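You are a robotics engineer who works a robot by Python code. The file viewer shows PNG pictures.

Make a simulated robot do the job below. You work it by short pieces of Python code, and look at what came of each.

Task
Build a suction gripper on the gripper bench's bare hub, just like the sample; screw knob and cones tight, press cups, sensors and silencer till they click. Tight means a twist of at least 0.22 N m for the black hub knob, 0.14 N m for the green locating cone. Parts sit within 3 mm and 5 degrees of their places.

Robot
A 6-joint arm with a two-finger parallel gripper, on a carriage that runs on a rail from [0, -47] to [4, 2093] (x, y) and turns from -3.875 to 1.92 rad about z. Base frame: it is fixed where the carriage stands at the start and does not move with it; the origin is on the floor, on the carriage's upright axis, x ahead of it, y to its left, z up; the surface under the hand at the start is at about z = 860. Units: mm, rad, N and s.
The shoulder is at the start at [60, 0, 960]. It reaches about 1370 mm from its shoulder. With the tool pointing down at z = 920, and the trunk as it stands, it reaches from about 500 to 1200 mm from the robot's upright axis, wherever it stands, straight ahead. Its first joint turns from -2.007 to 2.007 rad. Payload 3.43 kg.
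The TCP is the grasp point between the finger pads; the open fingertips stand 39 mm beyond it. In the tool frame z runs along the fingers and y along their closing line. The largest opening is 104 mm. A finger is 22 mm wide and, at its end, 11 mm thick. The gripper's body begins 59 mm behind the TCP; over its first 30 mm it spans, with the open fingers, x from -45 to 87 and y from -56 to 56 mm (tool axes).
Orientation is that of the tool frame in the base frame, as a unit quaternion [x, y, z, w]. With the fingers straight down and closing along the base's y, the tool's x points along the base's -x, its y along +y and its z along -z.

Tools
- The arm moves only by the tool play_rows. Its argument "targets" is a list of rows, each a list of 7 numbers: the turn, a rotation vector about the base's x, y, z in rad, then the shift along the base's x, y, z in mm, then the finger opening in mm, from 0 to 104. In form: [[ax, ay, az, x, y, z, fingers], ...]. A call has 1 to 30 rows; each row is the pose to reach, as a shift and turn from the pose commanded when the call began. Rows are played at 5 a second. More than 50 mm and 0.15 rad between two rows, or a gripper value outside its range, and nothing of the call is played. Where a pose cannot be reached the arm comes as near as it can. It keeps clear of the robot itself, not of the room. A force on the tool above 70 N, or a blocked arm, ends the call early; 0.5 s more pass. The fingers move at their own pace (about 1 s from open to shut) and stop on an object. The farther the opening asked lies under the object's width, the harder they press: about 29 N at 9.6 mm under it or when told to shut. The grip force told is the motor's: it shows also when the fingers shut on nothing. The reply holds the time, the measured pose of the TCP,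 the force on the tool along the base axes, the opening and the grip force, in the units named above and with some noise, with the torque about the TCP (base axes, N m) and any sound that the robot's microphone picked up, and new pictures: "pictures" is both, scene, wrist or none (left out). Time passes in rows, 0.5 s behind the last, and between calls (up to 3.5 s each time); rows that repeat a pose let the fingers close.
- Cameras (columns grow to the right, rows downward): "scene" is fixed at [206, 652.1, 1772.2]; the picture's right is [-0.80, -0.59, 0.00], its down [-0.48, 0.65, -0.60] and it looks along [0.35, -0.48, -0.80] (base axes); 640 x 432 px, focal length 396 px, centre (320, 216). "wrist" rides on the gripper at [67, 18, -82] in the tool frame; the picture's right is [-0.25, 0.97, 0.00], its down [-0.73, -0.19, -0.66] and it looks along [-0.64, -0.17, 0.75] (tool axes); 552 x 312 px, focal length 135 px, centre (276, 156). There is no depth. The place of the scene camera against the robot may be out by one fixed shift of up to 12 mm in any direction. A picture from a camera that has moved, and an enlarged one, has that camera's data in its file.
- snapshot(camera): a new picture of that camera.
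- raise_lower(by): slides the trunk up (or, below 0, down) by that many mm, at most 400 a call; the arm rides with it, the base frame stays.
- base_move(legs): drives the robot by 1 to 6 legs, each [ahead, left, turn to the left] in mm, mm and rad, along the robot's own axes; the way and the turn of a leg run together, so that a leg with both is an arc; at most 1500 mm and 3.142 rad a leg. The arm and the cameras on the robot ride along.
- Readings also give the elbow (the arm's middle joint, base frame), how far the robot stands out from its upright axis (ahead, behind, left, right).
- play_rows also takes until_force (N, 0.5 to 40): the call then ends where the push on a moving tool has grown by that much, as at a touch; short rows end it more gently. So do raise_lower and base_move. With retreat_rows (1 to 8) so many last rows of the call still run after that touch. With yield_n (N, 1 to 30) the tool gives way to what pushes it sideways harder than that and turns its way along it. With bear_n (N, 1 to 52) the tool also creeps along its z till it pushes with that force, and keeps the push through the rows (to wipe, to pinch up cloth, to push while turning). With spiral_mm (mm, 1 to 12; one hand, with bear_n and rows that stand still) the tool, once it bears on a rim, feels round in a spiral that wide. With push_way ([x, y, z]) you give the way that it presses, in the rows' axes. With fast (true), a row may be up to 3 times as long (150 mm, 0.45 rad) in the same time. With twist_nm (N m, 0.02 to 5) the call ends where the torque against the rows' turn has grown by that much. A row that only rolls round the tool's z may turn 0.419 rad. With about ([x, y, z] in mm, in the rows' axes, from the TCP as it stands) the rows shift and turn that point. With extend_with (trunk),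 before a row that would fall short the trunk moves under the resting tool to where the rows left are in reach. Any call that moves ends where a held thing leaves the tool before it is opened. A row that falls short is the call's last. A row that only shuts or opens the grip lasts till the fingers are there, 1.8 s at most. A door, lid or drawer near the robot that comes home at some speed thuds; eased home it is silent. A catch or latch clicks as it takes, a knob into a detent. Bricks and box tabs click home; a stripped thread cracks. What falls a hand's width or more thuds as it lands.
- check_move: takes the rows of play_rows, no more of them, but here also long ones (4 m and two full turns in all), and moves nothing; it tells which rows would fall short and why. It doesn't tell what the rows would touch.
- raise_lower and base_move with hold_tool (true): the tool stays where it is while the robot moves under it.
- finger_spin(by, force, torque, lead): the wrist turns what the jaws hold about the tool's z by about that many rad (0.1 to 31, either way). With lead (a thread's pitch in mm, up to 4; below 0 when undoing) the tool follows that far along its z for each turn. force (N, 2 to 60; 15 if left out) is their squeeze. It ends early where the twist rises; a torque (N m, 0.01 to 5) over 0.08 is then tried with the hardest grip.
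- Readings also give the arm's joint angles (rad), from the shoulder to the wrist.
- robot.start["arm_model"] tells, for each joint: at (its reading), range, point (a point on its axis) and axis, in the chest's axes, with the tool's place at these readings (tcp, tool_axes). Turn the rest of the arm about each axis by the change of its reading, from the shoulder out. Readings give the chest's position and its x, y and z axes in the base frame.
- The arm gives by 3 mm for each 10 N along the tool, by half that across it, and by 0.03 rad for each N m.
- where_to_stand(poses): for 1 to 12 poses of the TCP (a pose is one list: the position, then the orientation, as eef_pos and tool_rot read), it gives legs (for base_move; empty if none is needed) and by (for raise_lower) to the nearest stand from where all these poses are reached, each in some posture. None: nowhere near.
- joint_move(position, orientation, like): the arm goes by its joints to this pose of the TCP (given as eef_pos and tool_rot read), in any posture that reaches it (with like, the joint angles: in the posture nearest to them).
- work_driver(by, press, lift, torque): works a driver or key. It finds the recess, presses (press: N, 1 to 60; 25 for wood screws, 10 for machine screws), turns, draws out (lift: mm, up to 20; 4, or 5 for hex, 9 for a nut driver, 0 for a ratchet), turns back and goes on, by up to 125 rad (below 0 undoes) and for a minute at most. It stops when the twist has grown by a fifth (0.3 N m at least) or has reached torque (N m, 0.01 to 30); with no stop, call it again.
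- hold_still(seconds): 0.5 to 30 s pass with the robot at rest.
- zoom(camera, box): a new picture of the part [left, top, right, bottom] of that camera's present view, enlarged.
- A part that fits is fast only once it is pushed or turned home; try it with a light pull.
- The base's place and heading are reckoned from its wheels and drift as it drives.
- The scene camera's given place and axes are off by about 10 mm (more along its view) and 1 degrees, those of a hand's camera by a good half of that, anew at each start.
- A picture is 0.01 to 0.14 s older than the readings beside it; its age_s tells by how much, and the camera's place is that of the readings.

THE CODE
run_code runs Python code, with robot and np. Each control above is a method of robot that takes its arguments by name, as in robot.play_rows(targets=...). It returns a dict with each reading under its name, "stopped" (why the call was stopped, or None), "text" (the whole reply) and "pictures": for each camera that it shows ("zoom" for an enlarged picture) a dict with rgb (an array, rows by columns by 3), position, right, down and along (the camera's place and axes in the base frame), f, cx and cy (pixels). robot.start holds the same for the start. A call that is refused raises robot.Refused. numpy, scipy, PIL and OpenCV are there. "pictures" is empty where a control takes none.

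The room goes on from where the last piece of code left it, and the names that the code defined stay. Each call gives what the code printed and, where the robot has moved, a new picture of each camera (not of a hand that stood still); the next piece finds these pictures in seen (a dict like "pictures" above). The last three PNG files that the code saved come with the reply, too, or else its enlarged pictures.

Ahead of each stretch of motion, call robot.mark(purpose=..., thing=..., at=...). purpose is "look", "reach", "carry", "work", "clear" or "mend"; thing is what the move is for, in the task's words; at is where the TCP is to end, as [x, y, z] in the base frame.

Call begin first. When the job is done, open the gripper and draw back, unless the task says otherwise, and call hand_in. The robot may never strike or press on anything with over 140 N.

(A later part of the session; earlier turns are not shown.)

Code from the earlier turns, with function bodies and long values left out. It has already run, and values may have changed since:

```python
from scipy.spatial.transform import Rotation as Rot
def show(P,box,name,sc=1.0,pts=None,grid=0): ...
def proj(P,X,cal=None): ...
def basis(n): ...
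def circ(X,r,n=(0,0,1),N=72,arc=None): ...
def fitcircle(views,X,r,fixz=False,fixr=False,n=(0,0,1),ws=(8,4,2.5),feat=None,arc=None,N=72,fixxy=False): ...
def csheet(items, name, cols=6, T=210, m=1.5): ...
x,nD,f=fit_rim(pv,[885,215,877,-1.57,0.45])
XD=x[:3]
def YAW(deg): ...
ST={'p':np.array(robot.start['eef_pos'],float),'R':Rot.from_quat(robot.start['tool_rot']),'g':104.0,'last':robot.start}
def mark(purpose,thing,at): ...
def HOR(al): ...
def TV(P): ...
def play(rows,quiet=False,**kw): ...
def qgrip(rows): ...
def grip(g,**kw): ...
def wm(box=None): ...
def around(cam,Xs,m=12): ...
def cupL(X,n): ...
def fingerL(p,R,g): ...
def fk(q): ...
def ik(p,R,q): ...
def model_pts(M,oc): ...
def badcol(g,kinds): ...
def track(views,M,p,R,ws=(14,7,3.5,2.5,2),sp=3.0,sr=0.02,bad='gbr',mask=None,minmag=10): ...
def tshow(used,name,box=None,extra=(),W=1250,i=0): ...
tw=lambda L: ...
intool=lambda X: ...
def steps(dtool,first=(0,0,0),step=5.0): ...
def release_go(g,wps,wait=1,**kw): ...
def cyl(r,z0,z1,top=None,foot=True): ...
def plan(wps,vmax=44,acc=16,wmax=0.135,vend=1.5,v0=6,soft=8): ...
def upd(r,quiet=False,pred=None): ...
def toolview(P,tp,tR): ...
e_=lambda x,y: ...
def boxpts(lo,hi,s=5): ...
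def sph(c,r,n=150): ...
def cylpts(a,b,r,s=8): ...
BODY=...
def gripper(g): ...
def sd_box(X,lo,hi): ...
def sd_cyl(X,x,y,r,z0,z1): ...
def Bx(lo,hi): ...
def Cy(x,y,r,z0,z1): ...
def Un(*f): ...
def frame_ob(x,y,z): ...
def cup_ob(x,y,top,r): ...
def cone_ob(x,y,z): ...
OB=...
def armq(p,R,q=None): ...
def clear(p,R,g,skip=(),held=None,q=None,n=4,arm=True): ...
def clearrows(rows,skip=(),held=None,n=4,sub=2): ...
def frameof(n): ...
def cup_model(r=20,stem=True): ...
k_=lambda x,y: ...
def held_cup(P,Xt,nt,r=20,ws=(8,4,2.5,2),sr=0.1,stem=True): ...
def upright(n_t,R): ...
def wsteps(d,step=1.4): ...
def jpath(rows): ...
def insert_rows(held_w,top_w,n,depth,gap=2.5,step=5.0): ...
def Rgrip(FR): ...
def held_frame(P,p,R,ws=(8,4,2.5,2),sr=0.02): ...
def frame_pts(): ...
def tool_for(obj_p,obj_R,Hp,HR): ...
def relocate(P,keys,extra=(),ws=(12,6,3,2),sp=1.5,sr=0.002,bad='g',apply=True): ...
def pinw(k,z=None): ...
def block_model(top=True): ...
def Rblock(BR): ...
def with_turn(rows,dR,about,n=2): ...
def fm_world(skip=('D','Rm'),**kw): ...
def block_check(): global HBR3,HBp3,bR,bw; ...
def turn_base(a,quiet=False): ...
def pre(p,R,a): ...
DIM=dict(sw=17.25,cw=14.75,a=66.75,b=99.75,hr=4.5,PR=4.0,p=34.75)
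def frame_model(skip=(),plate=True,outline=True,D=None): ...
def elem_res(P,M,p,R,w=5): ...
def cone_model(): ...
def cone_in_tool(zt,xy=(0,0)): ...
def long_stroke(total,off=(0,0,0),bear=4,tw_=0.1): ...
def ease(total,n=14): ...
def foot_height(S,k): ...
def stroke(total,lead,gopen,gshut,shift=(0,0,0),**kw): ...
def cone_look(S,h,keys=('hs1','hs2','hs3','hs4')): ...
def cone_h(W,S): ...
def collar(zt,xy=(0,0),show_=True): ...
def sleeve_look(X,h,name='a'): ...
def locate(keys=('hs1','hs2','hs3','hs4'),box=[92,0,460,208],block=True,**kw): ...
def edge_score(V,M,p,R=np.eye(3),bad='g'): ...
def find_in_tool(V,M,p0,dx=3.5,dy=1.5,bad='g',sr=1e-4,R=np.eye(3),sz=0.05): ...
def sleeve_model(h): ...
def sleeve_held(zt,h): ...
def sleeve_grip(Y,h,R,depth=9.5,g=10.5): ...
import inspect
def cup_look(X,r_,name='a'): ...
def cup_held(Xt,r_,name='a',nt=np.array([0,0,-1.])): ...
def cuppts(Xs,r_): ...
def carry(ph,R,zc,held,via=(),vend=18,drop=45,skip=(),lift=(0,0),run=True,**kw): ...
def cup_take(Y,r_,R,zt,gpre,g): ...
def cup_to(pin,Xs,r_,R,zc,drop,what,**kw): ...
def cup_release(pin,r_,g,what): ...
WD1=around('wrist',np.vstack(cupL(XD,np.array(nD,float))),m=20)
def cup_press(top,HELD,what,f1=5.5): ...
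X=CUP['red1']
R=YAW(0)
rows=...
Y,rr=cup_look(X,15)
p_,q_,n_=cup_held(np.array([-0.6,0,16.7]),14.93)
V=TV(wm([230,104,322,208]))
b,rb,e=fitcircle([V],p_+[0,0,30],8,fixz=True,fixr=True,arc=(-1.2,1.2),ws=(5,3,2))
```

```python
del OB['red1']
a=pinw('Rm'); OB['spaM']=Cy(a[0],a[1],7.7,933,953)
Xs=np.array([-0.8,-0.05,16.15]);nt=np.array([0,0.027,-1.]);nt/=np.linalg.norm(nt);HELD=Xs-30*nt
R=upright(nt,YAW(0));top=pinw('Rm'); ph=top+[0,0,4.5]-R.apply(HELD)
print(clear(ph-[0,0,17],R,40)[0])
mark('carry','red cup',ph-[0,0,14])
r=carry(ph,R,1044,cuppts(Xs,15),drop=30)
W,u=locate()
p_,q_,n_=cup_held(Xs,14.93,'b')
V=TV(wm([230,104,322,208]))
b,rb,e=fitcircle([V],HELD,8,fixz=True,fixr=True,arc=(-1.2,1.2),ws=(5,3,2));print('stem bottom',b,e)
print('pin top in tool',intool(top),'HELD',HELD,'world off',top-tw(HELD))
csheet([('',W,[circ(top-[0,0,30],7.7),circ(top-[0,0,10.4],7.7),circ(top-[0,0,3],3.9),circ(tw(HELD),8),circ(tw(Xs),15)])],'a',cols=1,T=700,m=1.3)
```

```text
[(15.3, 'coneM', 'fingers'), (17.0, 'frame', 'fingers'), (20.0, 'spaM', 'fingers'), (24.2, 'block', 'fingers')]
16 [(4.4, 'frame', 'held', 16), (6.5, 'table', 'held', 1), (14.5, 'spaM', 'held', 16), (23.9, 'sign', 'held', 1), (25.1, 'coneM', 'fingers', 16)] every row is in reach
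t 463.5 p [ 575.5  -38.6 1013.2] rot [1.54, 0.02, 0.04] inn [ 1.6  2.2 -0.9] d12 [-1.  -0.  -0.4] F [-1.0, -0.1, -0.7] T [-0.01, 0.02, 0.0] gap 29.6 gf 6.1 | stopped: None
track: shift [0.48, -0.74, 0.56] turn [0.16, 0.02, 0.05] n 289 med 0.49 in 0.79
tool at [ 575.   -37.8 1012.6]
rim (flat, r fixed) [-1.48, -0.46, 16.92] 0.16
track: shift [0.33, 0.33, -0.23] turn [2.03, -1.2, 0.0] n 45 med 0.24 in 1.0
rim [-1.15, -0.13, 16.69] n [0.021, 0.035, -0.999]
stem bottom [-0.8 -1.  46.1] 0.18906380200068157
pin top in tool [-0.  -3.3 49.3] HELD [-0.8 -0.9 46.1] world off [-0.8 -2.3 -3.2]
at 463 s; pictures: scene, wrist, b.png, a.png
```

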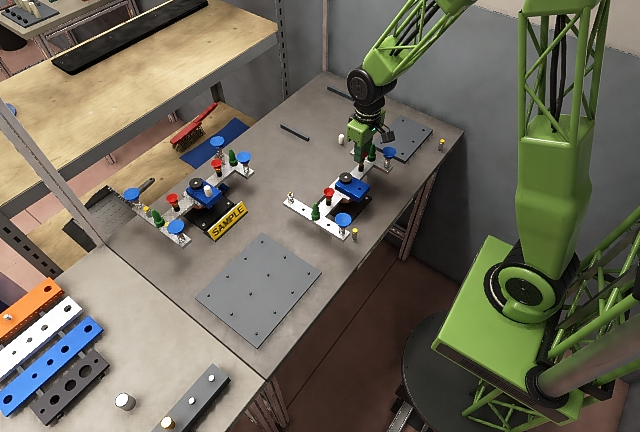

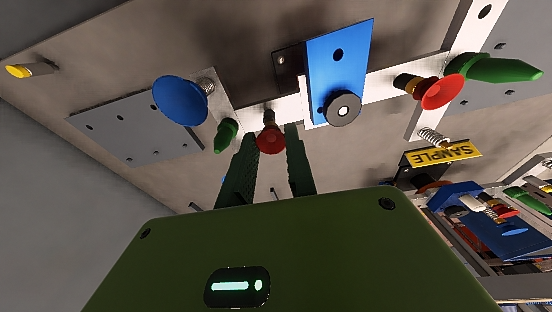

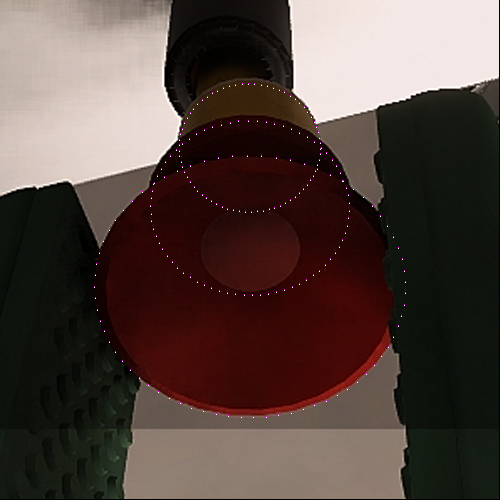

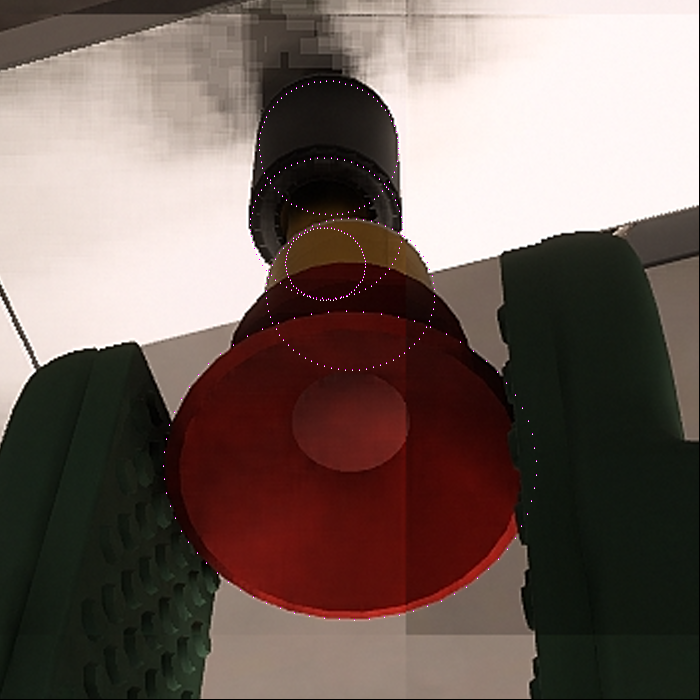

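```python
off=(top-tw(HELD))*[1,1,0]
r=cup_press(top-0.3*off,HELD,'red cup')
if r and 'snap' in r['text']:
    r=play([[0,0,0,0,0,z,float(ST['g'])] for z in (1.5,3,4,4,4)])
p_,q_,n_=cup_held(Xs-[0,0,1.5],14.93,'b')
```

```text
t 465.1 p [ 574.1  -40.3 1002.7] rot [1.44, 0.01, 0.06] inn [-0.9 -2.2  2.3] d12 [ 0.8 -0.3 -0.8] F [0.6, 0.8, -0.8] T [0.08, -0.01, 0.01] gap 29.6 gf 6.3 | stopped: None
depth 6.7
t 467.0 p [574.2 -40.5 995.4] rot [1.53, 0.02, 0.06] inn [ 0.2 -0.6  3.3] d12 [0.2 0.3 1.1] F [1.7, 4.4, 7.2] T [0.1, -0.01, -0.03] gap 29.6 gf 6.7 | stopped: None
    heard: snap
t 468.1 p [574.2 -40.7 998.6] rot [1.57, 0.03, 0.06] inn [ 0.1 -0.4 -2.2] d12 [0.2 0.4 1.1] F [0.9, 6.6, -3.6] T [0.03, -0.06, -0.03] gap 29.6 gf 6.2 | stopped: None
    mean force: [1.68, 5.34, -3.19]
rim (flat, r fixed) [-0.75, 0.16, 13.03] 0.19
track: shift [-0.02, 0.06, 0.03] turn [1.65, -0.46, -0.0] n 45 med 0.2 in 1.0
rim [-0.77, 0.23, 13.07] n [0.008, 0.029, -1.0]
at 468 s; pictures: scene, wrist, b.png
```

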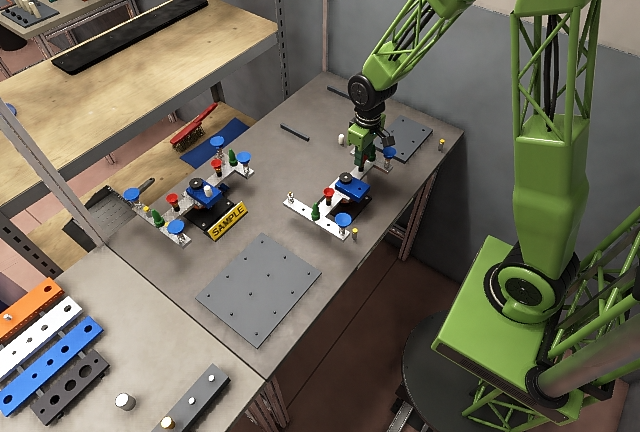

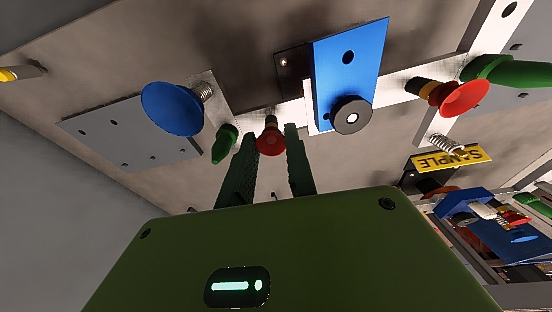

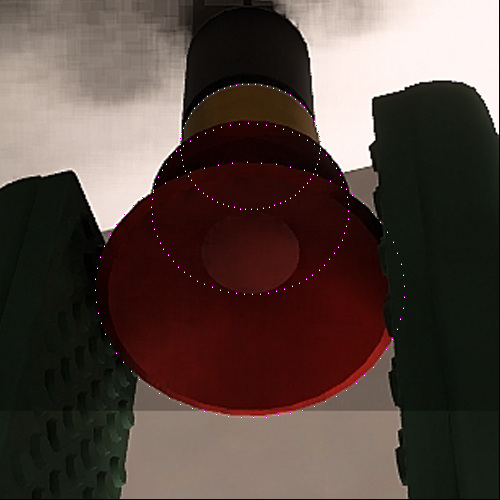

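```python
cup_release('Rm',15,40,'red cup')
print({k:(v.min(0),v.max(0)) for k,v in BODY.items()})
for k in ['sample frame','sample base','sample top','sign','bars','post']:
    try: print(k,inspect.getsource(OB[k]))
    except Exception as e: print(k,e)
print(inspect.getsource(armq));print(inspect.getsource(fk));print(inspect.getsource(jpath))
print(robot.start['arm_model'])
```

```text
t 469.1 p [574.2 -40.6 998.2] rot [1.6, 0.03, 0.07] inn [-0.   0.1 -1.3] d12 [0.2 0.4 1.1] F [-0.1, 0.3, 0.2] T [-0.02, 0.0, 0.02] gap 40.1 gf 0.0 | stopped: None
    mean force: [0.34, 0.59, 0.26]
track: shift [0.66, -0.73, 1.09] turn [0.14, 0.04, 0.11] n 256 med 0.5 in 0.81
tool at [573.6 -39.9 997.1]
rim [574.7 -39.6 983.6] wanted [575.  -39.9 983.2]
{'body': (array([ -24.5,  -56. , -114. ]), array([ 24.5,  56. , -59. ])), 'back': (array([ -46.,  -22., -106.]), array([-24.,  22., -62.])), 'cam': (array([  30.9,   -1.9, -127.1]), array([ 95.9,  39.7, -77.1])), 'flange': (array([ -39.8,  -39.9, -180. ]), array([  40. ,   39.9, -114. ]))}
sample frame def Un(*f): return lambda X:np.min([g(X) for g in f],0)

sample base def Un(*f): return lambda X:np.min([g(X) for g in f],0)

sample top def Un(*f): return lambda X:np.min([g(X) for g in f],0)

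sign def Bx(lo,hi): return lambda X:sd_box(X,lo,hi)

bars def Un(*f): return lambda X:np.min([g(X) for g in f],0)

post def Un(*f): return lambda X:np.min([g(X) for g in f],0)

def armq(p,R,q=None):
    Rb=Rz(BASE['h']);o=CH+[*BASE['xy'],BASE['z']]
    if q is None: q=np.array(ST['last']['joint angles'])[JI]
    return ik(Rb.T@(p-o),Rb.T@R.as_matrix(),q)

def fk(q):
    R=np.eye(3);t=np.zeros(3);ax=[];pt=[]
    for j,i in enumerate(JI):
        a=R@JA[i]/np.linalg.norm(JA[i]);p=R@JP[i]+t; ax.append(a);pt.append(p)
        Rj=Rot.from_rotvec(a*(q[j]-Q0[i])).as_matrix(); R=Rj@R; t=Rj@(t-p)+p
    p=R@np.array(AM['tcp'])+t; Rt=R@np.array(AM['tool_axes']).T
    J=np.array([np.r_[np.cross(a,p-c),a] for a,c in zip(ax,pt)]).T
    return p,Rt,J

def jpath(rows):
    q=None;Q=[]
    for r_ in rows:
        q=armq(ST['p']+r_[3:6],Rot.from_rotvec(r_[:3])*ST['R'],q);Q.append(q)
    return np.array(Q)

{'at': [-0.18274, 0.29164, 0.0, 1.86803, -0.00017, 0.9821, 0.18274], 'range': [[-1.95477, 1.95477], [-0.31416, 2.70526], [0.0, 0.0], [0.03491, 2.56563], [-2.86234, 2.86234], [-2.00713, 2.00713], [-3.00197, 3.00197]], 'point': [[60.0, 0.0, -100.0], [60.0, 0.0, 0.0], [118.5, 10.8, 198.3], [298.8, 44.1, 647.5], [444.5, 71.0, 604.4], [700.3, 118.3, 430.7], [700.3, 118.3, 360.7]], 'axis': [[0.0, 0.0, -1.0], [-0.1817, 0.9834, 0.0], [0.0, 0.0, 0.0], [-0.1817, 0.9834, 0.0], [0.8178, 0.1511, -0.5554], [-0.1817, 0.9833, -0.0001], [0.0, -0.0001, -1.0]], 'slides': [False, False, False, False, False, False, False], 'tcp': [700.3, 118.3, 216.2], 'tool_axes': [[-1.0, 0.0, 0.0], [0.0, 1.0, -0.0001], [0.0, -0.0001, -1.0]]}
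at 469 s; pictures: scene, wrist, 1961_zoom.png, 1962_zoom.png, 1963_zoom.png
```

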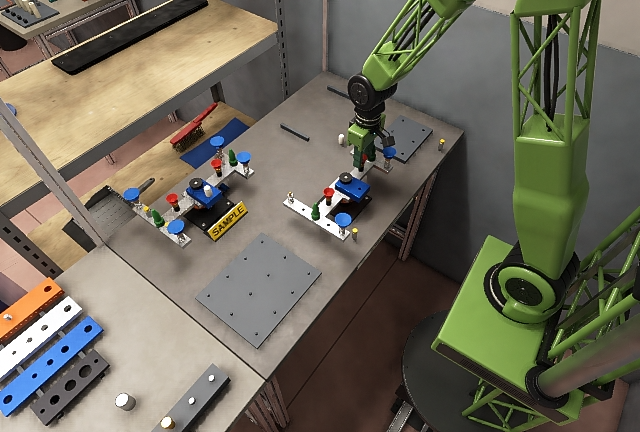

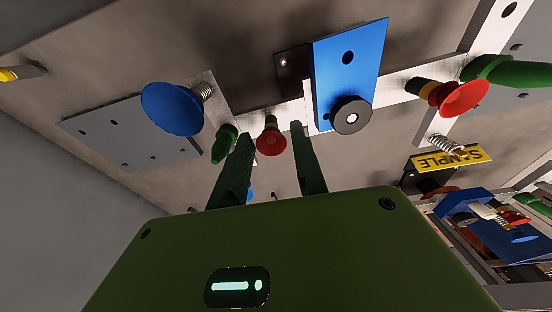

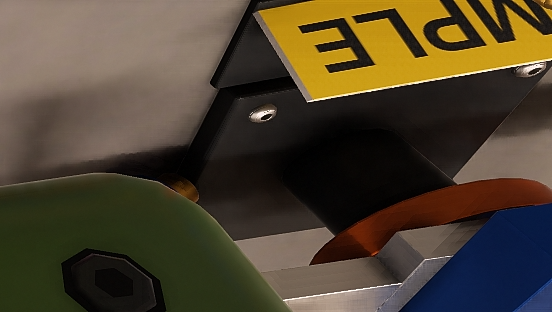

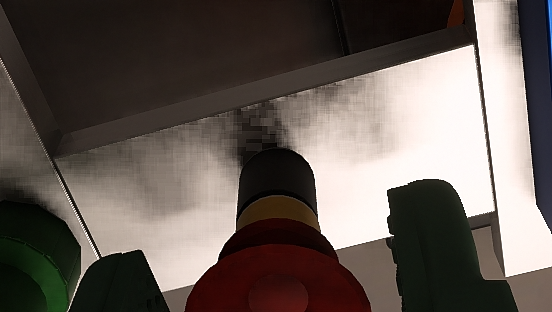

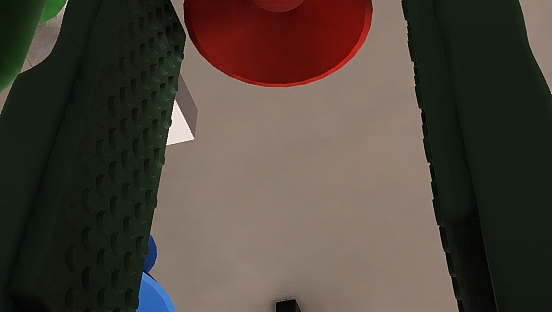

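```python
def cl(f):
    out=[]
    for c in f.__closure__:
        v=c.cell_contents
        if isinstance(v,tuple) and callable(v[0]): out+=[cl(g) for g in v]
        else: out.append(np.round(v,1).tolist())
    return dict(zip(f.__code__.co_freevars,out)) if len(out)==len(f.__code__.co_freevars) and 'f' not in f.__code__.co_freevars else out
for k in ['sample frame','sample base','sample top','sign','bars','post']: print(k,cl(OB[k]))
nD=np.array(nD,float);nD/=np.linalg.norm(nD);print(XD,nD)
keys=['table','sample frame','sample base','sample top']
def pose_for(al,psi,rho,xo,zt):
    R=Rot.from_rotvec([0,0,np.radians(psi)])*HOR(al)*Rot.from_rotvec([0,0,np.radians(rho)])
    return XD-R.apply([xo,0,zt]),R
def clr(p,R,g):
    G={k:p+R.apply(v) for k,v in gripper(g).items()}
    return sorted((round(float(OB[k](v).min()),1),k,part) for k in keys for part,v in G.items())
res=[]
for al in (14,16,18,20,22,24):
  for rho in (-15,-8,0,8):
    for xo in (-6,-3,0):
      for psi in (-8,0,8):
        p,R=pose_for(al,psi,rho,xo,21);c=clr(p,R,48);res.append((c[0][0],al,psi,rho,xo,c[:3]))
res.sort(key=lambda a:-a[0])
for a in res[:14]: print(a)
```

```text
sample frame [{'hi': [903.5, 432.4, 933.3], 'lo': [868.5, 162.4, 921.3]}, {'hi': [921.0, 332.4, 933.3], 'lo': [851.0, 262.4, 921.3]}, {'hi': [986.0, 447.4, 933.3], 'lo': [786.0, 417.4, 921.3]}, {'hi': [953.0, 177.4, 933.3], 'lo': [819.0, 147.4, 921.3]}]
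sample base [{'hi': [946.0, 357.4, 870.0], 'lo': [826.0, 237.4, 859.5]}, {'r': 40, 'x': 886, 'y': 297.4, 'z0': 910, 'z1': 921}, {'r': 22, 'x': 886, 'y': 297.4, 'z0': 860, 'z1': 921}]
sample top [{'hi': [904.0, 324.4, 955.5], 'lo': [822.0, 270.4, 933.0]}, {'r': 18, 'x': 886, 'y': 297.4, 'z0': 955, 'z1': 973}, {'r': 9, 'x': 839, 'y': 297.4, 'z0': 955, 'z1': 986}, [{'r': 20, 'x': 801, 'y': 432.4, 'z0': 989, 'z1': 994}, {'r': 15.0, 'x': 801, 'y': 432.4, 'z0': 973, 'z1': 994}, {'r': 8, 'x': 801, 'y': 432.4, 'z0': 932, 'z1': 994}], [{'r': 20, 'x': 971, 'y': 432.4, 'z0': 989, 'z1': 994}, {'r': 15.0, 'x': 971, 'y': 432.4, 'z0': 973, 'z1': 994}, {'r': 8, 'x': 971, 'y': 432.4, 'z0': 932, 'z1': 994}], [{'r': 20, 'x': 834, 'y': 162.4, 'z0': 989, 'z1': 994}, {'r': 15.0, 'x': 834, 'y': 162.4, 'z0': 973, 'z1': 994}, {'r': 8, 'x': 834, 'y': 162.4, 'z0': 932, 'z1': 994}], [{'r': 20, 'x': 938, 'y': 162.4, 'z0': 989, 'z1': 994}, {'r': 15.0, 'x': 938, 'y': 162.4, 'z0': 973, 'z1': 994}, {'r': 8, 'x': 938, 'y': 162.4, 'z0': 932, 'z1': 994}], [{'r': 15, 'x': 886, 'y': 375.4, 'z0': 979, 'z1': 984}, {'r': 11.2, 'x': 886, 'y': 375.4, 'z0': 963, 'z1': 984}, {'r': 8, 'x': 886, 'y': 375.4, 'z0': 922, 'z1': 984}], [{'r': 15, 'x': 886, 'y': 219.4, 'z0': 979, 'z1': 984}, {'r': 11.2, 'x': 886, 'y': 219.4, 'z0': 963, 'z1': 984}, {'r': 8, 'x': 886, 'y': 219.4, 'z0': 922, 'z1': 984}], [{'r': 12.7, 'x': 886, 'y': 162.4, 'z0': 933.5, 'z1': 949.5}, {'r': 9, 'x': 886, 'y': 162.4, 'z0': 933.5, 'z1': 978.5}, {'r': 5, 'x': 886, 'y': 162.4, 'z0': 933.5, 'z1': 991.5}], [{'r': 12.7, 'x': 886, 'y': 432.4, 'z0': 933.5, 'z1': 949.5}, {'r': 9, 'x': 886, 'y': 432.4, 'z0': 933.5, 'z1': 978.5}, {'r': 5, 'x': 886, 'y': 432.4, 'z0': 933.5, 'z1': 991.5}]]
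sign {'hi': [826, 362, 899], 'lo': [775.0, 232.0, 859.5]}
bars [{'hi': [952, -102, 877], 'lo': [828.0, -118.0, 859.5]}, {'hi': [952, -370, 877], 'lo': [828.0, -386.0, 859.5]}]
post [{'hi': [1050, -430, 2000], 'lo': [1005, -470, 800]}, {'hi': [1050, 580, 2000], 'lo': [1005, 530, 800]}]
[891.9 207.7 878.4] [ 0.  -0.9  0.4]
(5.4, 20, 0, 0, -3, [(5.4, 'sample frame', 'body'), (5.4, 'sample frame', 'fingers'), (6.9, 'table', 'back')])
(4.9, 18, 0, 0, -6, [(4.9, 'sample frame', 'fingers'), (6.3, 'sample frame', 'body'), (6.5, 'table', 'back')])
(4.7, 22, 0, 0, 0, [(4.7, 'sample frame', 'body'), (5.2, 'sample top', 'cam'), (5.6, 'table', 'fingers')])
(4.1, 20, 0, 0, 0, [(4.1, 'table', 'back'), (5.7, 'table', 'fingers'), (6.5, 'sample frame', 'body')])
(3.6, 18, 0, 0, -3, [(3.6, 'table', 'back'), (7.3, 'sample frame', 'body'), (7.9, 'sample frame', 'fingers')])
(3.3, 16, 0, 0, -6, [(3.3, 'table', 'back'), (7.4, 'sample frame', 'fingers'), (8.2, 'sample frame', 'body')])
(3.1, 22, 0, 0, -3, [(3.1, 'sample frame', 'fingers'), (3.6, 'sample frame', 'body'), (4.3, 'sample top', 'cam')])
(2.4, 20, 0, 0, -6, [(2.4, 'sample frame', 'fingers'), (4.6, 'sample frame', 'body'), (6.7, 'sample top', 'cam')])
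(1.9, 24, 0, 0, 0, [(1.9, 'sample top', 'cam'), (2.8, 'sample frame', 'body'), (3.7, 'sample frame', 'fingers')])
(1.1, 18, 0, -8, -3, [(1.1, 'table', 'back'), (1.9, 'sample frame', 'fingers'), (4.0, 'table', 'fingers')])
(1.1, 18, 0, 8, -3, [(1.1, 'table', 'back'), (1.9, 'sample frame', 'fingers'), (4.0, 'table', 'fingers')])
(1.1, 20, 0, -8, 0, [(1.1, 'table', 'fingers'), (1.6, 'table', 'back'), (2.4, 'sample frame', 'fingers')])
(1.1, 20, 0, 8, 0, [(1.1, 'table', 'fingers'), (1.6, 'table', 'back'), (2.4, 'sample frame', 'fingers')])
(1.0, 24, 0, 0, -3, [(1.0, 'sample frame', 'fingers'), (1.5, 'sample top', 'cam'), (3.2, 'sample frame', 'body')])
at 469 s; pictures: none, as the robot has not moved
```

```python
pG,RG=pose_for(20,0,0,-3,21);print(pG)
pS=pG+[0,-125,22]
p=ST['p']
Rmid=Rot.from_rotvec((RG*ST['R'].inv()).as_rotvec()*0.72)*ST['R']
rows=qgrip(plan([dict(p=[p[0],p[1],1044],b=14),dict(p=[810,20,1040],R=Rmid,g=52,b=70),dict(p=pS+[0,-6,35],R=RG,b=25),dict(p=pS,v=22)]))
c=clearrows(rows,n=7);t=robot.check_move(targets=rows)['text'][:300];print(len(rows),c,t)
print(np.round(jpath(rows),2))
rv=rows[-1][:3]
ex=[[*rv,*map(float,pS+(pG-pS)*f-ST['p']),48.] for f in (.25,.5,.75,1)]
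print(robot.check_move(targets=rows+ex)['text'][:300]);print(clearrows(rows+ex,n=6))
```

```text
[891.9 189.  888.4]
20 [(4.3, 'cupOnRm', 'fingers', 1), (16.4, 'coneM', 'fingers', 1), (20.1, 'frame', 'fingers', 1), (24.6, 'cupOnC', 'fingers', 1), (25.6, 'spaM', 'fingers', 1), (26.6, 'cupOnD', 'fingers', 4), (28.5, 'knob', 'fingers', 1)] every row is in reach
[[ 0.1  0.3  2.3  0.1  0.5 -0.1]
 [ 0.1  0.3  2.3  0.1  0.6 -0.1]
 [ 0.2  0.3  2.2  0.1  0.7 -0.1]
 [ 0.2  0.3  2.2  0.2  0.8 -0.1]
 [ 0.2  0.4  2.1  0.3  0.9 -0.1]
 [ 0.2  0.4  2.   0.3  1.  -0. ]
 [ 0.2  0.5  2.   0.4  1.   0.1]
 [ 0.2  0.5  1.9  0.5  1.1  0.1]
 [ 0.2  0.5  1.9  0.6  1.2  0.2]
 [ 0.2  0.6  1.8  0.6  1.2  0.2]
 [ 0.2  0.6  1.8  0.7  1.3  0.3]
 [ 0.2  0.7  1.8  0.8  1.3  0.4]
 [ 0.2  0.7  1.7  0.9  1.4  0.4]
 [ 0.2  0.7  1.7  1.   1.4  0.5]
 [ 0.2  0.8  1.7  1.1  1.4  0.5]
 [ 0.2  0.8  1.7  1.2  1.4  0.6]
 [ 0.2  0.9  1.7  1.2  1.4  0.6]
 [ 0.2  0.9  1.7  1.2  1.4  0.6]
 [ 0.2  0.9  1.7  1.2  1.4  0.6]
 [ 0.2  0.9  1.7  1.2  1.4  0.5]]
every row is in reach
[(4.3, 'cupOnRm', 'fingers', 1), (5.4, 'sample frame', 'body', 24), (6.9, 'table', 'back', 24), (7.4, 'sample top', 'cam', 24), (16.4, 'coneM', 'fingers', 1), (20.1, 'frame', 'fingers', 1)]
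at 469 s; pictures: scene, wrist
```

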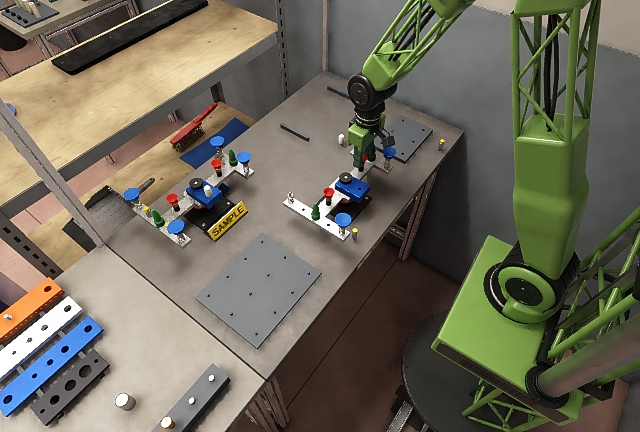

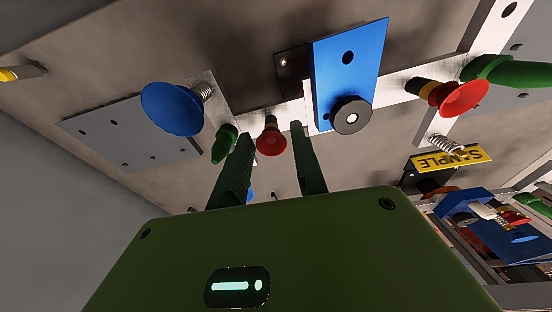

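```python
mark('reach','blue cup',pG); r=play(rows)
WS=wm([184,52,368,208])
show(WS,[184*6,52*6,368*6,208*6],'a',0.9,pts=proj(WS,np.vstack([circ(XD,20,nD,24),[[819,147.4,921.3],[953,147.4,921.3],[819,147.4,933.3],[953,147.4,933.3],[886,162.4,992],[826,237.4,870],[946,237.4,870]]])));
```

```text
t 473.5 p [892.1  62.8 910.7] rot [54.41, 54.39, -77.7] inn [ 0.2 -1.6  0.4] d12 [-0.1  1.8 -0.4] F [0.6, -0.1, -0.2] T [0.02, 0.02, 0.02] gap 51.8 gf 0.0 | stopped: None
at 474 s; pictures: scene, wrist, a.png
```

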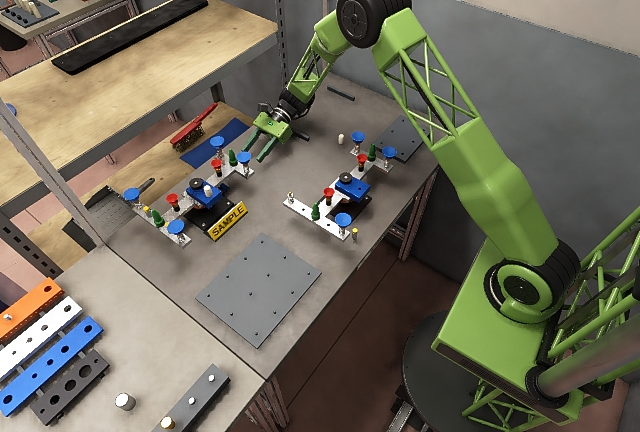

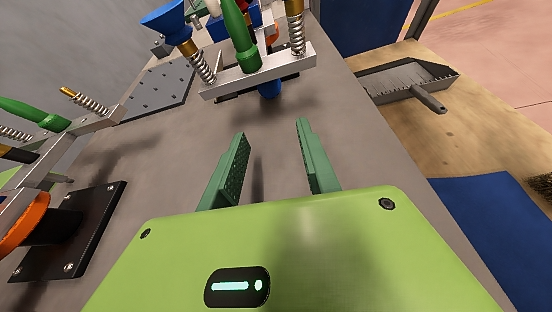

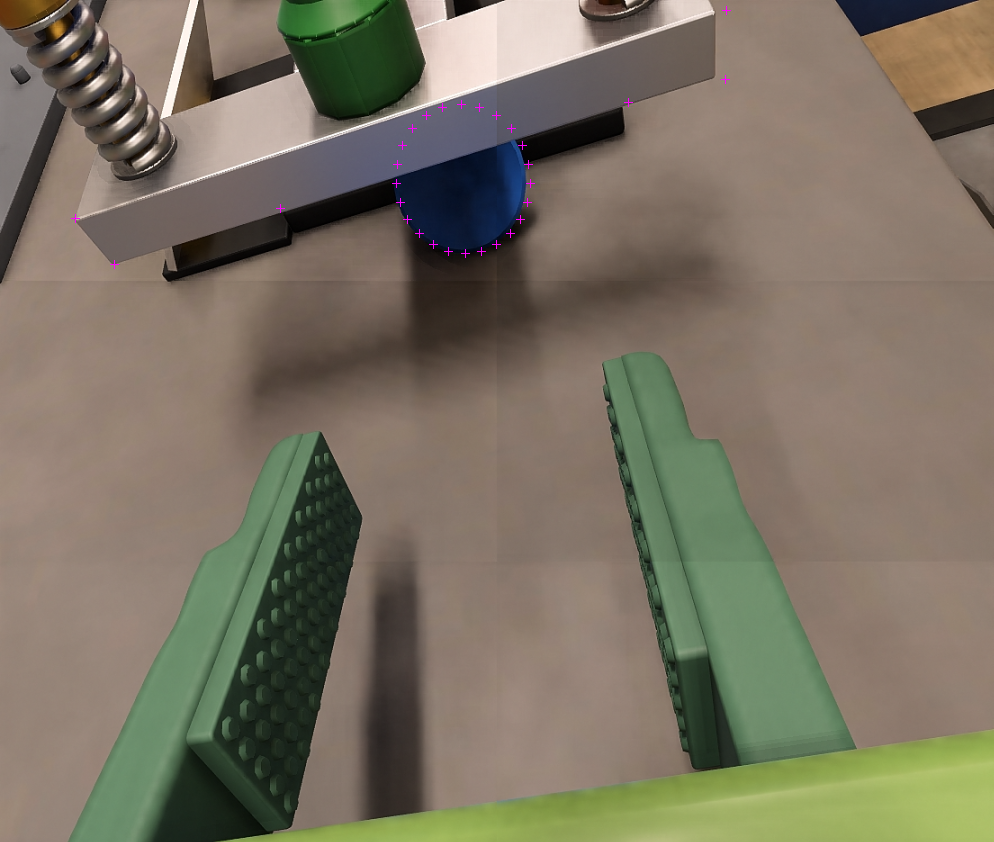

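```python
WS=wm([184,0,368,156])
# crossbar of the sample
a=66.;Mx=[('l',np.array([-a,-15,0.]),np.array([a,-15,0.])),('l',np.array([-a,-15,-12.]),np.array([a,-15,-12.])),('l',np.array([-a,-15,0.]),np.array([-a,-15,-12.])),('l',np.array([a,-15,0.]),np.array([a,-15,-12.])),('l',np.array([-a,-15,0.]),np.array([-a,15,0.])),('l',np.array([a,-15,0.]),np.array([a,15,0.])),('l',np.array([-a,15,0.]),np.array([a,15,0.]))]
print(DIM)
a=DIM['a'];cw=DIM['cw']
Mx=[('l',np.array(u,float),np.array(v,float)) for u,v in [((-a,-cw,0),(a,-cw,0)),((-a,-cw,-12),(a,-cw,-12)),((-a,-cw,0),(-a,-cw,-12)),((a,-cw,0),(a,-cw,-12)),((-a,-cw,0),(-a,cw,0)),((a,-cw,0),(a,cw,0)),((-a,cw,0),(-20,cw,0)),((20,cw,0),(a,cw,0))]]
pc,Rc,u=track([WS],Mx,[886,162.4,933.3],np.eye(3),ws=(12,7,3.5,2.5),sp=3,sr=[.003,.003,.02],bad='g');print(pc)
im1=tshow(WS,u[0][1],None) if False else None
mask=lambda P,X: (proj(P,X)[:,1]>np.interp(proj(P,X)[:,0],*proj(P,pc+np.array([[-a,-cw,-12],[a,-cw,-12]])@Rc.T).T)+4) if P is WS else np.ones(len(X),bool)
pD,RD,u2=track([WS],[('c',np.zeros(3),19.9)],XD,frameof(nD),ws=(10,6,3,2),sp=[2,2,0.7],sr=[.01,.01,.05],bad='g',mask=mask,minmag=4);print(pD,RD[:,2])
csheet([('',WS,[u[0][1]]),('',WS,[circ(pD,19.9,RD[:,2])]),('',WD1,cupL(pD,RD[:,2]))],'a',cols=3,T=480,m=1.3)
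```

```text
{'sw': 17.7, 'cw': 14.87, 'a': 66.6, 'b': 99.55, 'hr': 4.58, 'PR': 3.9, 'p': 34.75}
track: shift [-1.38, 1.91, -0.78] turn [-0.16, -0.03, 0.67] n 140 med 0.62 in 0.78
[884.6 164.3 932.5]
track: shift [-1.09, 1.66, 0.34] turn [0.04, 0.0, 0.28] n 34 med 0.45 in 1.0
[890.8 209.4 878.7] [ 0.  -0.9  0.4]
at 474 s; pictures: a.png
```

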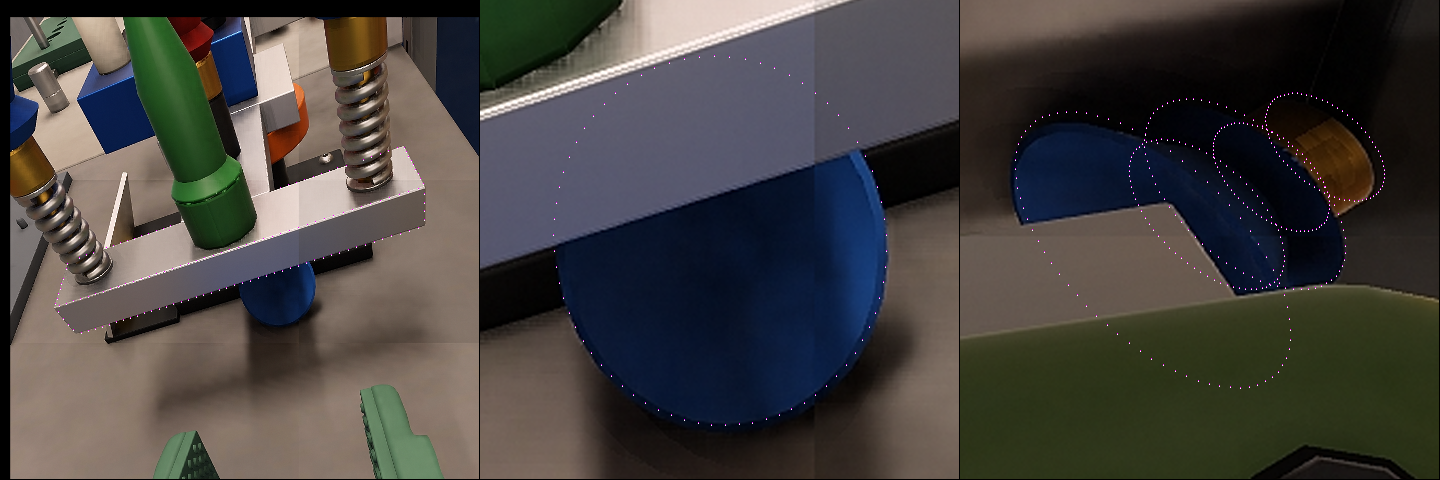

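```python
def loc_sample(box=[138,0,414,156],name='a'):
    W=wm(box);c0=np.array([886,162.4,933.3])
    ex=[('l',c0+m[1],c0+m[2]) for m in Mx]
    u=relocate(W,(),extra=ex,sp=2,sr=.003,bad='g',ws=(14,7,3,2,2))
    csheet([('',W,[u[0][1]])],name,cols=1,T=800,m=1.2);return W
W=loc_sample()
XD=np.array([892.1,207.6,878.4]);pG,RG=pose_for(20,0,0,-3,21)
p1=pG+[0,-40,6]
rows=qgrip(plan([dict(p=p1,R=RG,v=26)]));print(clearrows(rows,n=4))
r=play(rows)
W=loc_sample()
Sc=around('scene',[ST['p']+[0,60,0],ST['p']+[0,-130,60],ST['p']+[60,0,100],ST['p']-[60,0,30]]);show(Sc,Sc['box'],'b',1.0);
```

```text
Traceback (most recent call last):
  File "code164", line 4, in loc_sample
    u=relocate(W,(),extra=ex,sp=2,sr=.003,bad='g',ws=(14,7,3,2,2))
  File "code63", line 10, in relocate
    p,R,u=track([P],M,c,np.eye(3),ws=ws,sp=sp,sr=sr,bad=bad)
          ~~~~~^^^^^^^^^^^^^^^^^^^^^^^^^^^^^^^^^^^^^^^^^^^^^
  File "code32", line 46, in track
    oc=R.T@(campose(P)[0]-p);X,T=model_pts(M,oc);Xw=p+X@R.T
            ~~~~~~~^^^
  File "code9", line 13, in campose
    if '_R' not in P: P['_R']=Rc(P)
                              ~~^^^
TypeError: 'numpy.ndarray' object is not callable
at 474 s; pictures: 1989_zoom.png, 1990_zoom.png, 1991_zoom.png
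```

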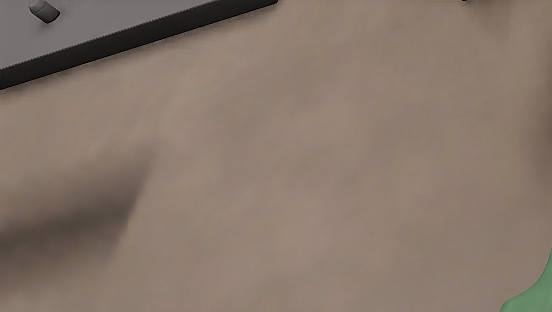

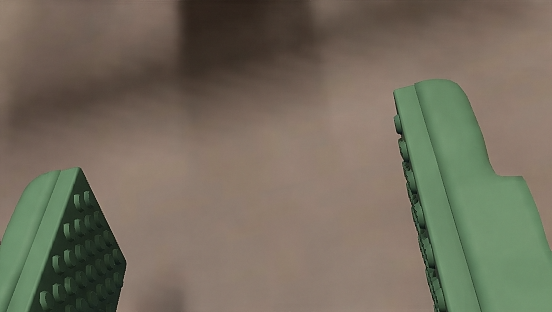

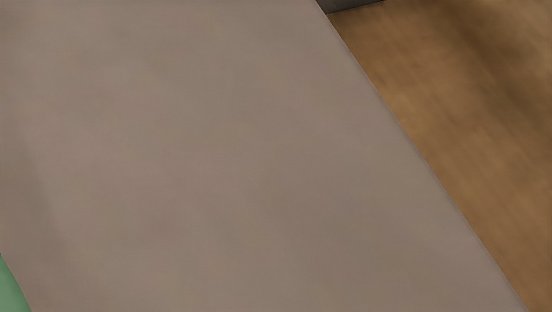

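```python
def Rc(P):
    M=np.array([P['right'],P['down'],P['along']],float).T
    U,_,Vt=np.linalg.svd(M); return U@Vt
W=loc_sample()
XD=np.array([892.1,207.6,878.4]);pG,RG=pose_for(20,0,0,-3,21)
p1=pG+[0,-40,6]
rows=qgrip(plan([dict(p=p1,R=RG,v=26)]));c=clearrows(rows,n=4);print(c);assert c[0][0]>7
r=play(rows)
W=loc_sample()
Sc=around('scene',[ST['p']+[0,60,0],ST['p']+[0,-130,60],ST['p']+[60,0,100],ST['p']-[60,0,30]]);show(Sc,Sc['box'],'b',1.0);
```

```text
track: shift [-1.19, 1.66, -0.2] turn [-0.23, -0.22, 0.16] n 138 med 0.31 in 0.84
tool at [893.3  61.1 910.9]
[(12.9, 'table', 'back', 6), (13.6, 'sample frame', 'fingers', 6), (26.1, 'sample top', 'fingers', 6), (36.2, 'bars', 'wrist', 3)]
t 475.1 p [891.7 149.3 896. ] rot [54.27, 54.28, -77.57] inn [-0.5  0.5  2. ] d12 [-2.2  0.5 -0.1] F [0.3, 0.8, 0.0] T [-0.01, 0.0, 0.0] gap 51.8 gf 0.0 | stopped: None
track: shift [-0.05, 0.11, -0.96] turn [0.2, 0.09, 0.01] n 112 med 0.37 in 0.87
tool at [891.7 149.2 896.9]
at 475 s; pictures: scene, wrist, a.png, b.png
```

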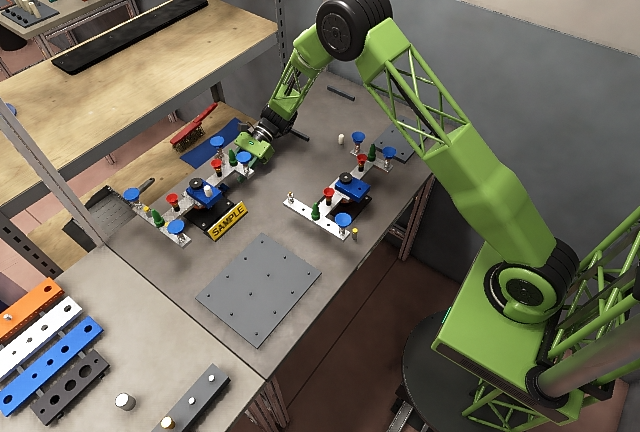

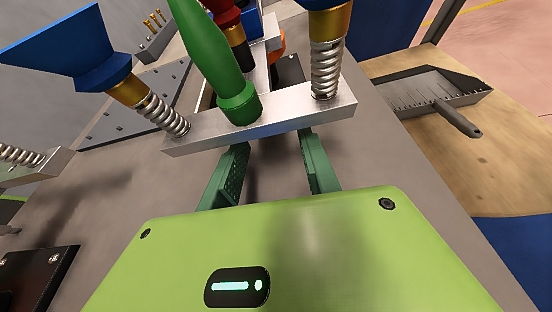

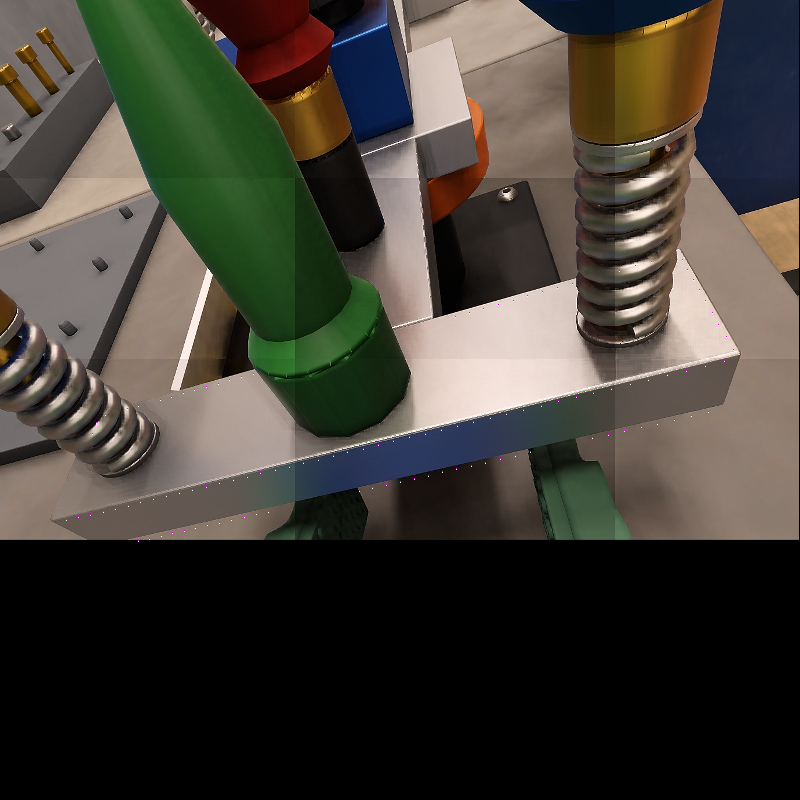

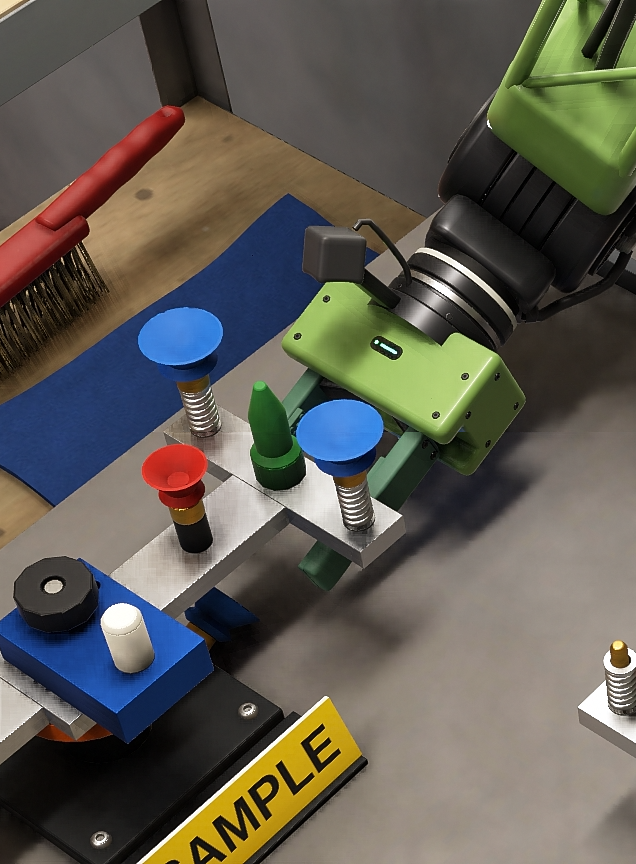

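```python
d=pG+[0,0.5,0.2]-ST['p'];rv=(RG*ST['R'].inv()).as_rotvec();print(d,np.degrees(rv))
fs=[.1,.22,.35,.48,.61,.73,.84,.92,.97,1]
rows=[[*map(float,rv*min(1,2*f)),*map(float,d*[min(1,2*f),f,min(1,f*1.15)]),52.] for f in fs]
print(clearrows(rows,n=4))
r=play(rows,until_force=4)
W=loc_sample(box=[138,0,414,208])
Sc=around('scene',[XD+[0,40,0],XD+[0,-130,60],XD+[60,0,100],XD-[60,0,30]]);show(Sc,Sc['box'],'b',1.3,pts=proj(Sc,circ(XD,20,nD,16)));
```

```text
[ 0.4 40.2 -8.3] [ 0.3  0.1 -0. ]
[(5.1, 'sample frame', 'body', 10), (6.9, 'sample top', 'cam', 10), (7.1, 'table', 'back', 8), (22.2, 'sample base', 'fingers', 10)]
t 477.5 p [892.9 189.6 887.7] rot [54.38, 54.24, -77.5] inn [ 1.   0.2 -1.1] d12 [0.6 1.2 0.5] F [0.3, -0.4, -0.3] T [0.03, 0.0, 0.01] gap 51.8 gf 0.1 | stopped: None
track: shift [0.27, -0.08, -0.47] turn [-0.07, 0.19, -0.17] n 98 med 0.24 in 0.98
tool at [892.6 189.7 888.2]
at 478 s; pictures: scene, wrist, a.png, b.png
```

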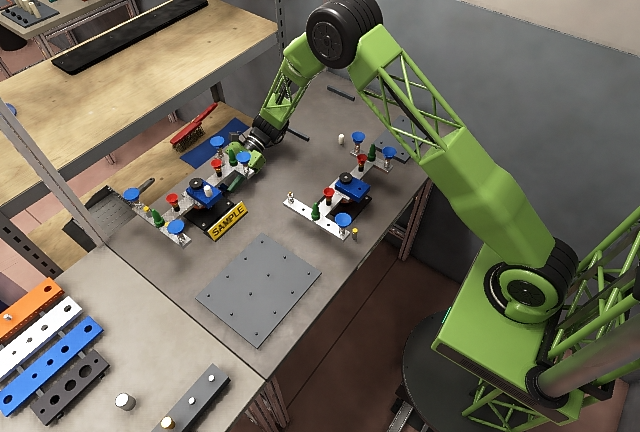

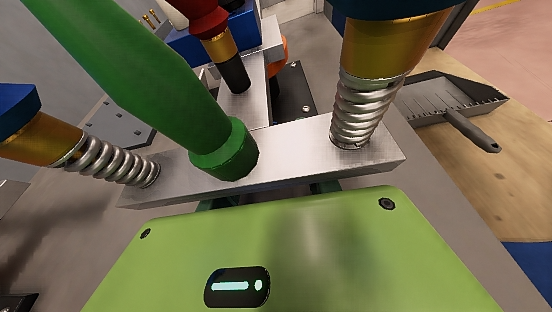

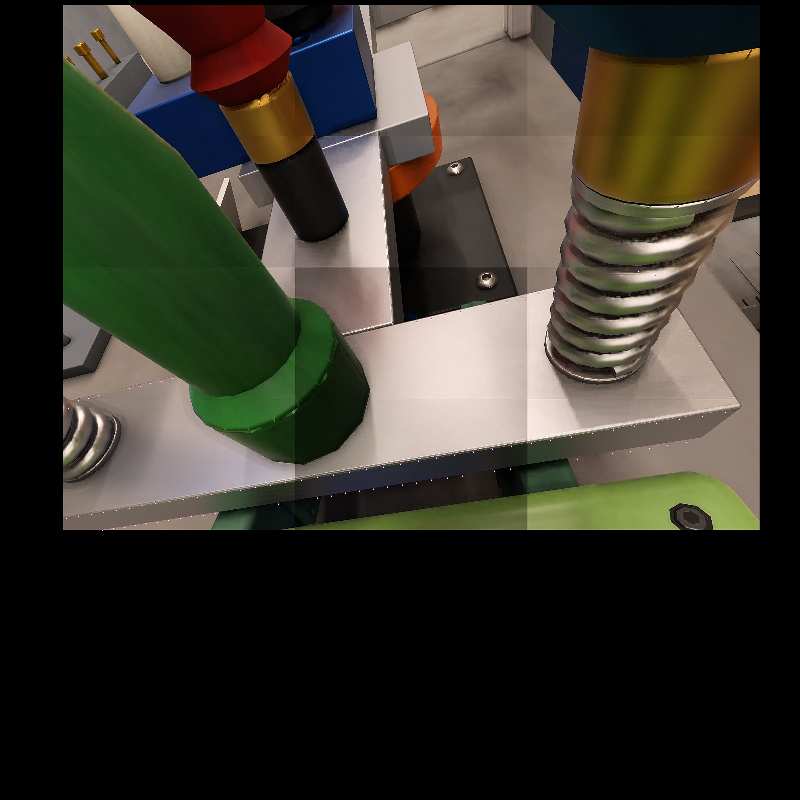

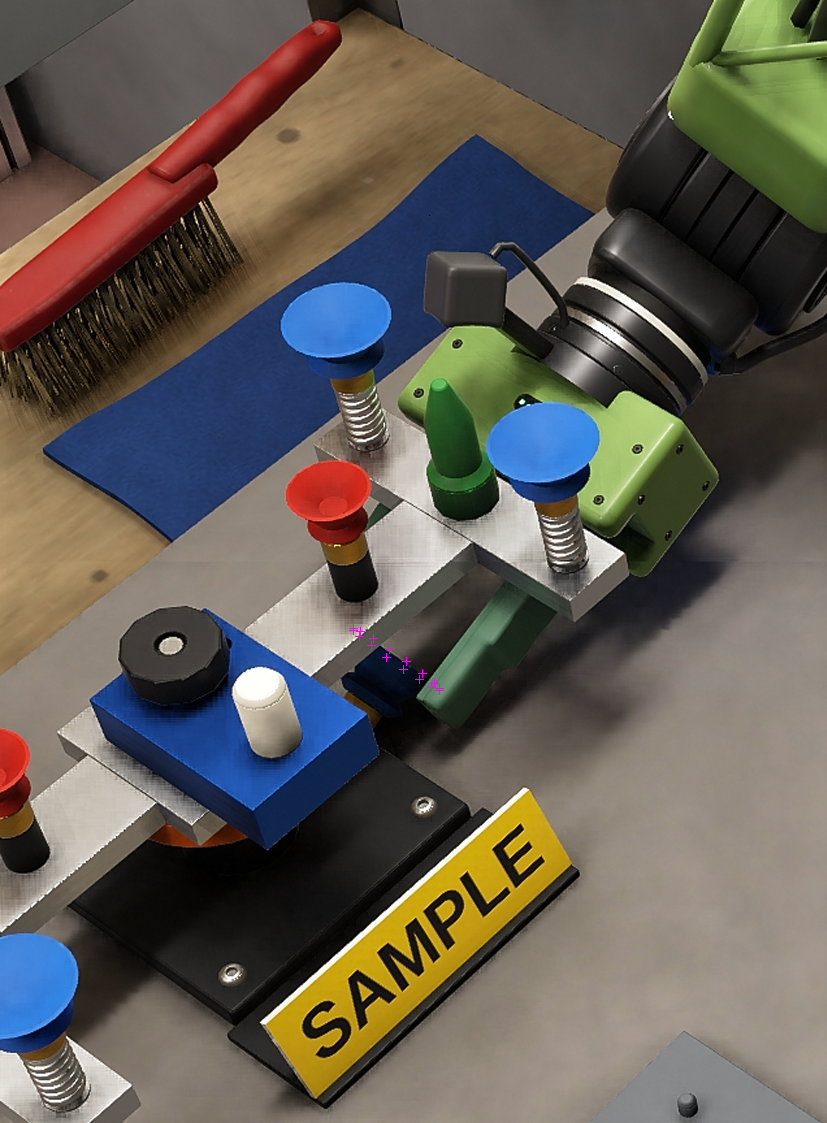

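```python
print(intool(XD),ST['R'].inv().apply(nD))
r=grip(37)
Sc=around('scene',[XD+[0,40,0],XD+[0,-60,30],XD+[40,0,40],XD-[40,0,20]]);csheet([('',Sc,[circ(XD,20,nD,32),circ(XD-30*nD,8,nD,16)])],'b',cols=1,T=700,m=2.5)
```

```text
[-3.1 -0.5 20.2] [ 0.  0. -1.]
t 478.1 p [892.7 189.6 888.1] rot [54.47, 54.15, -77.22] inn [ 0.4 -0.  -0.5] d12 [0.6 1.1 0.4] F [0.2, -0.6, -0.6] T [0.0, 0.02, -0.01] gap 38.4 gf 2.8 | stopped: None
    mean force: [-0.08, -0.06, 0.02]
at 478 s; pictures: scene, wrist, b.png
```

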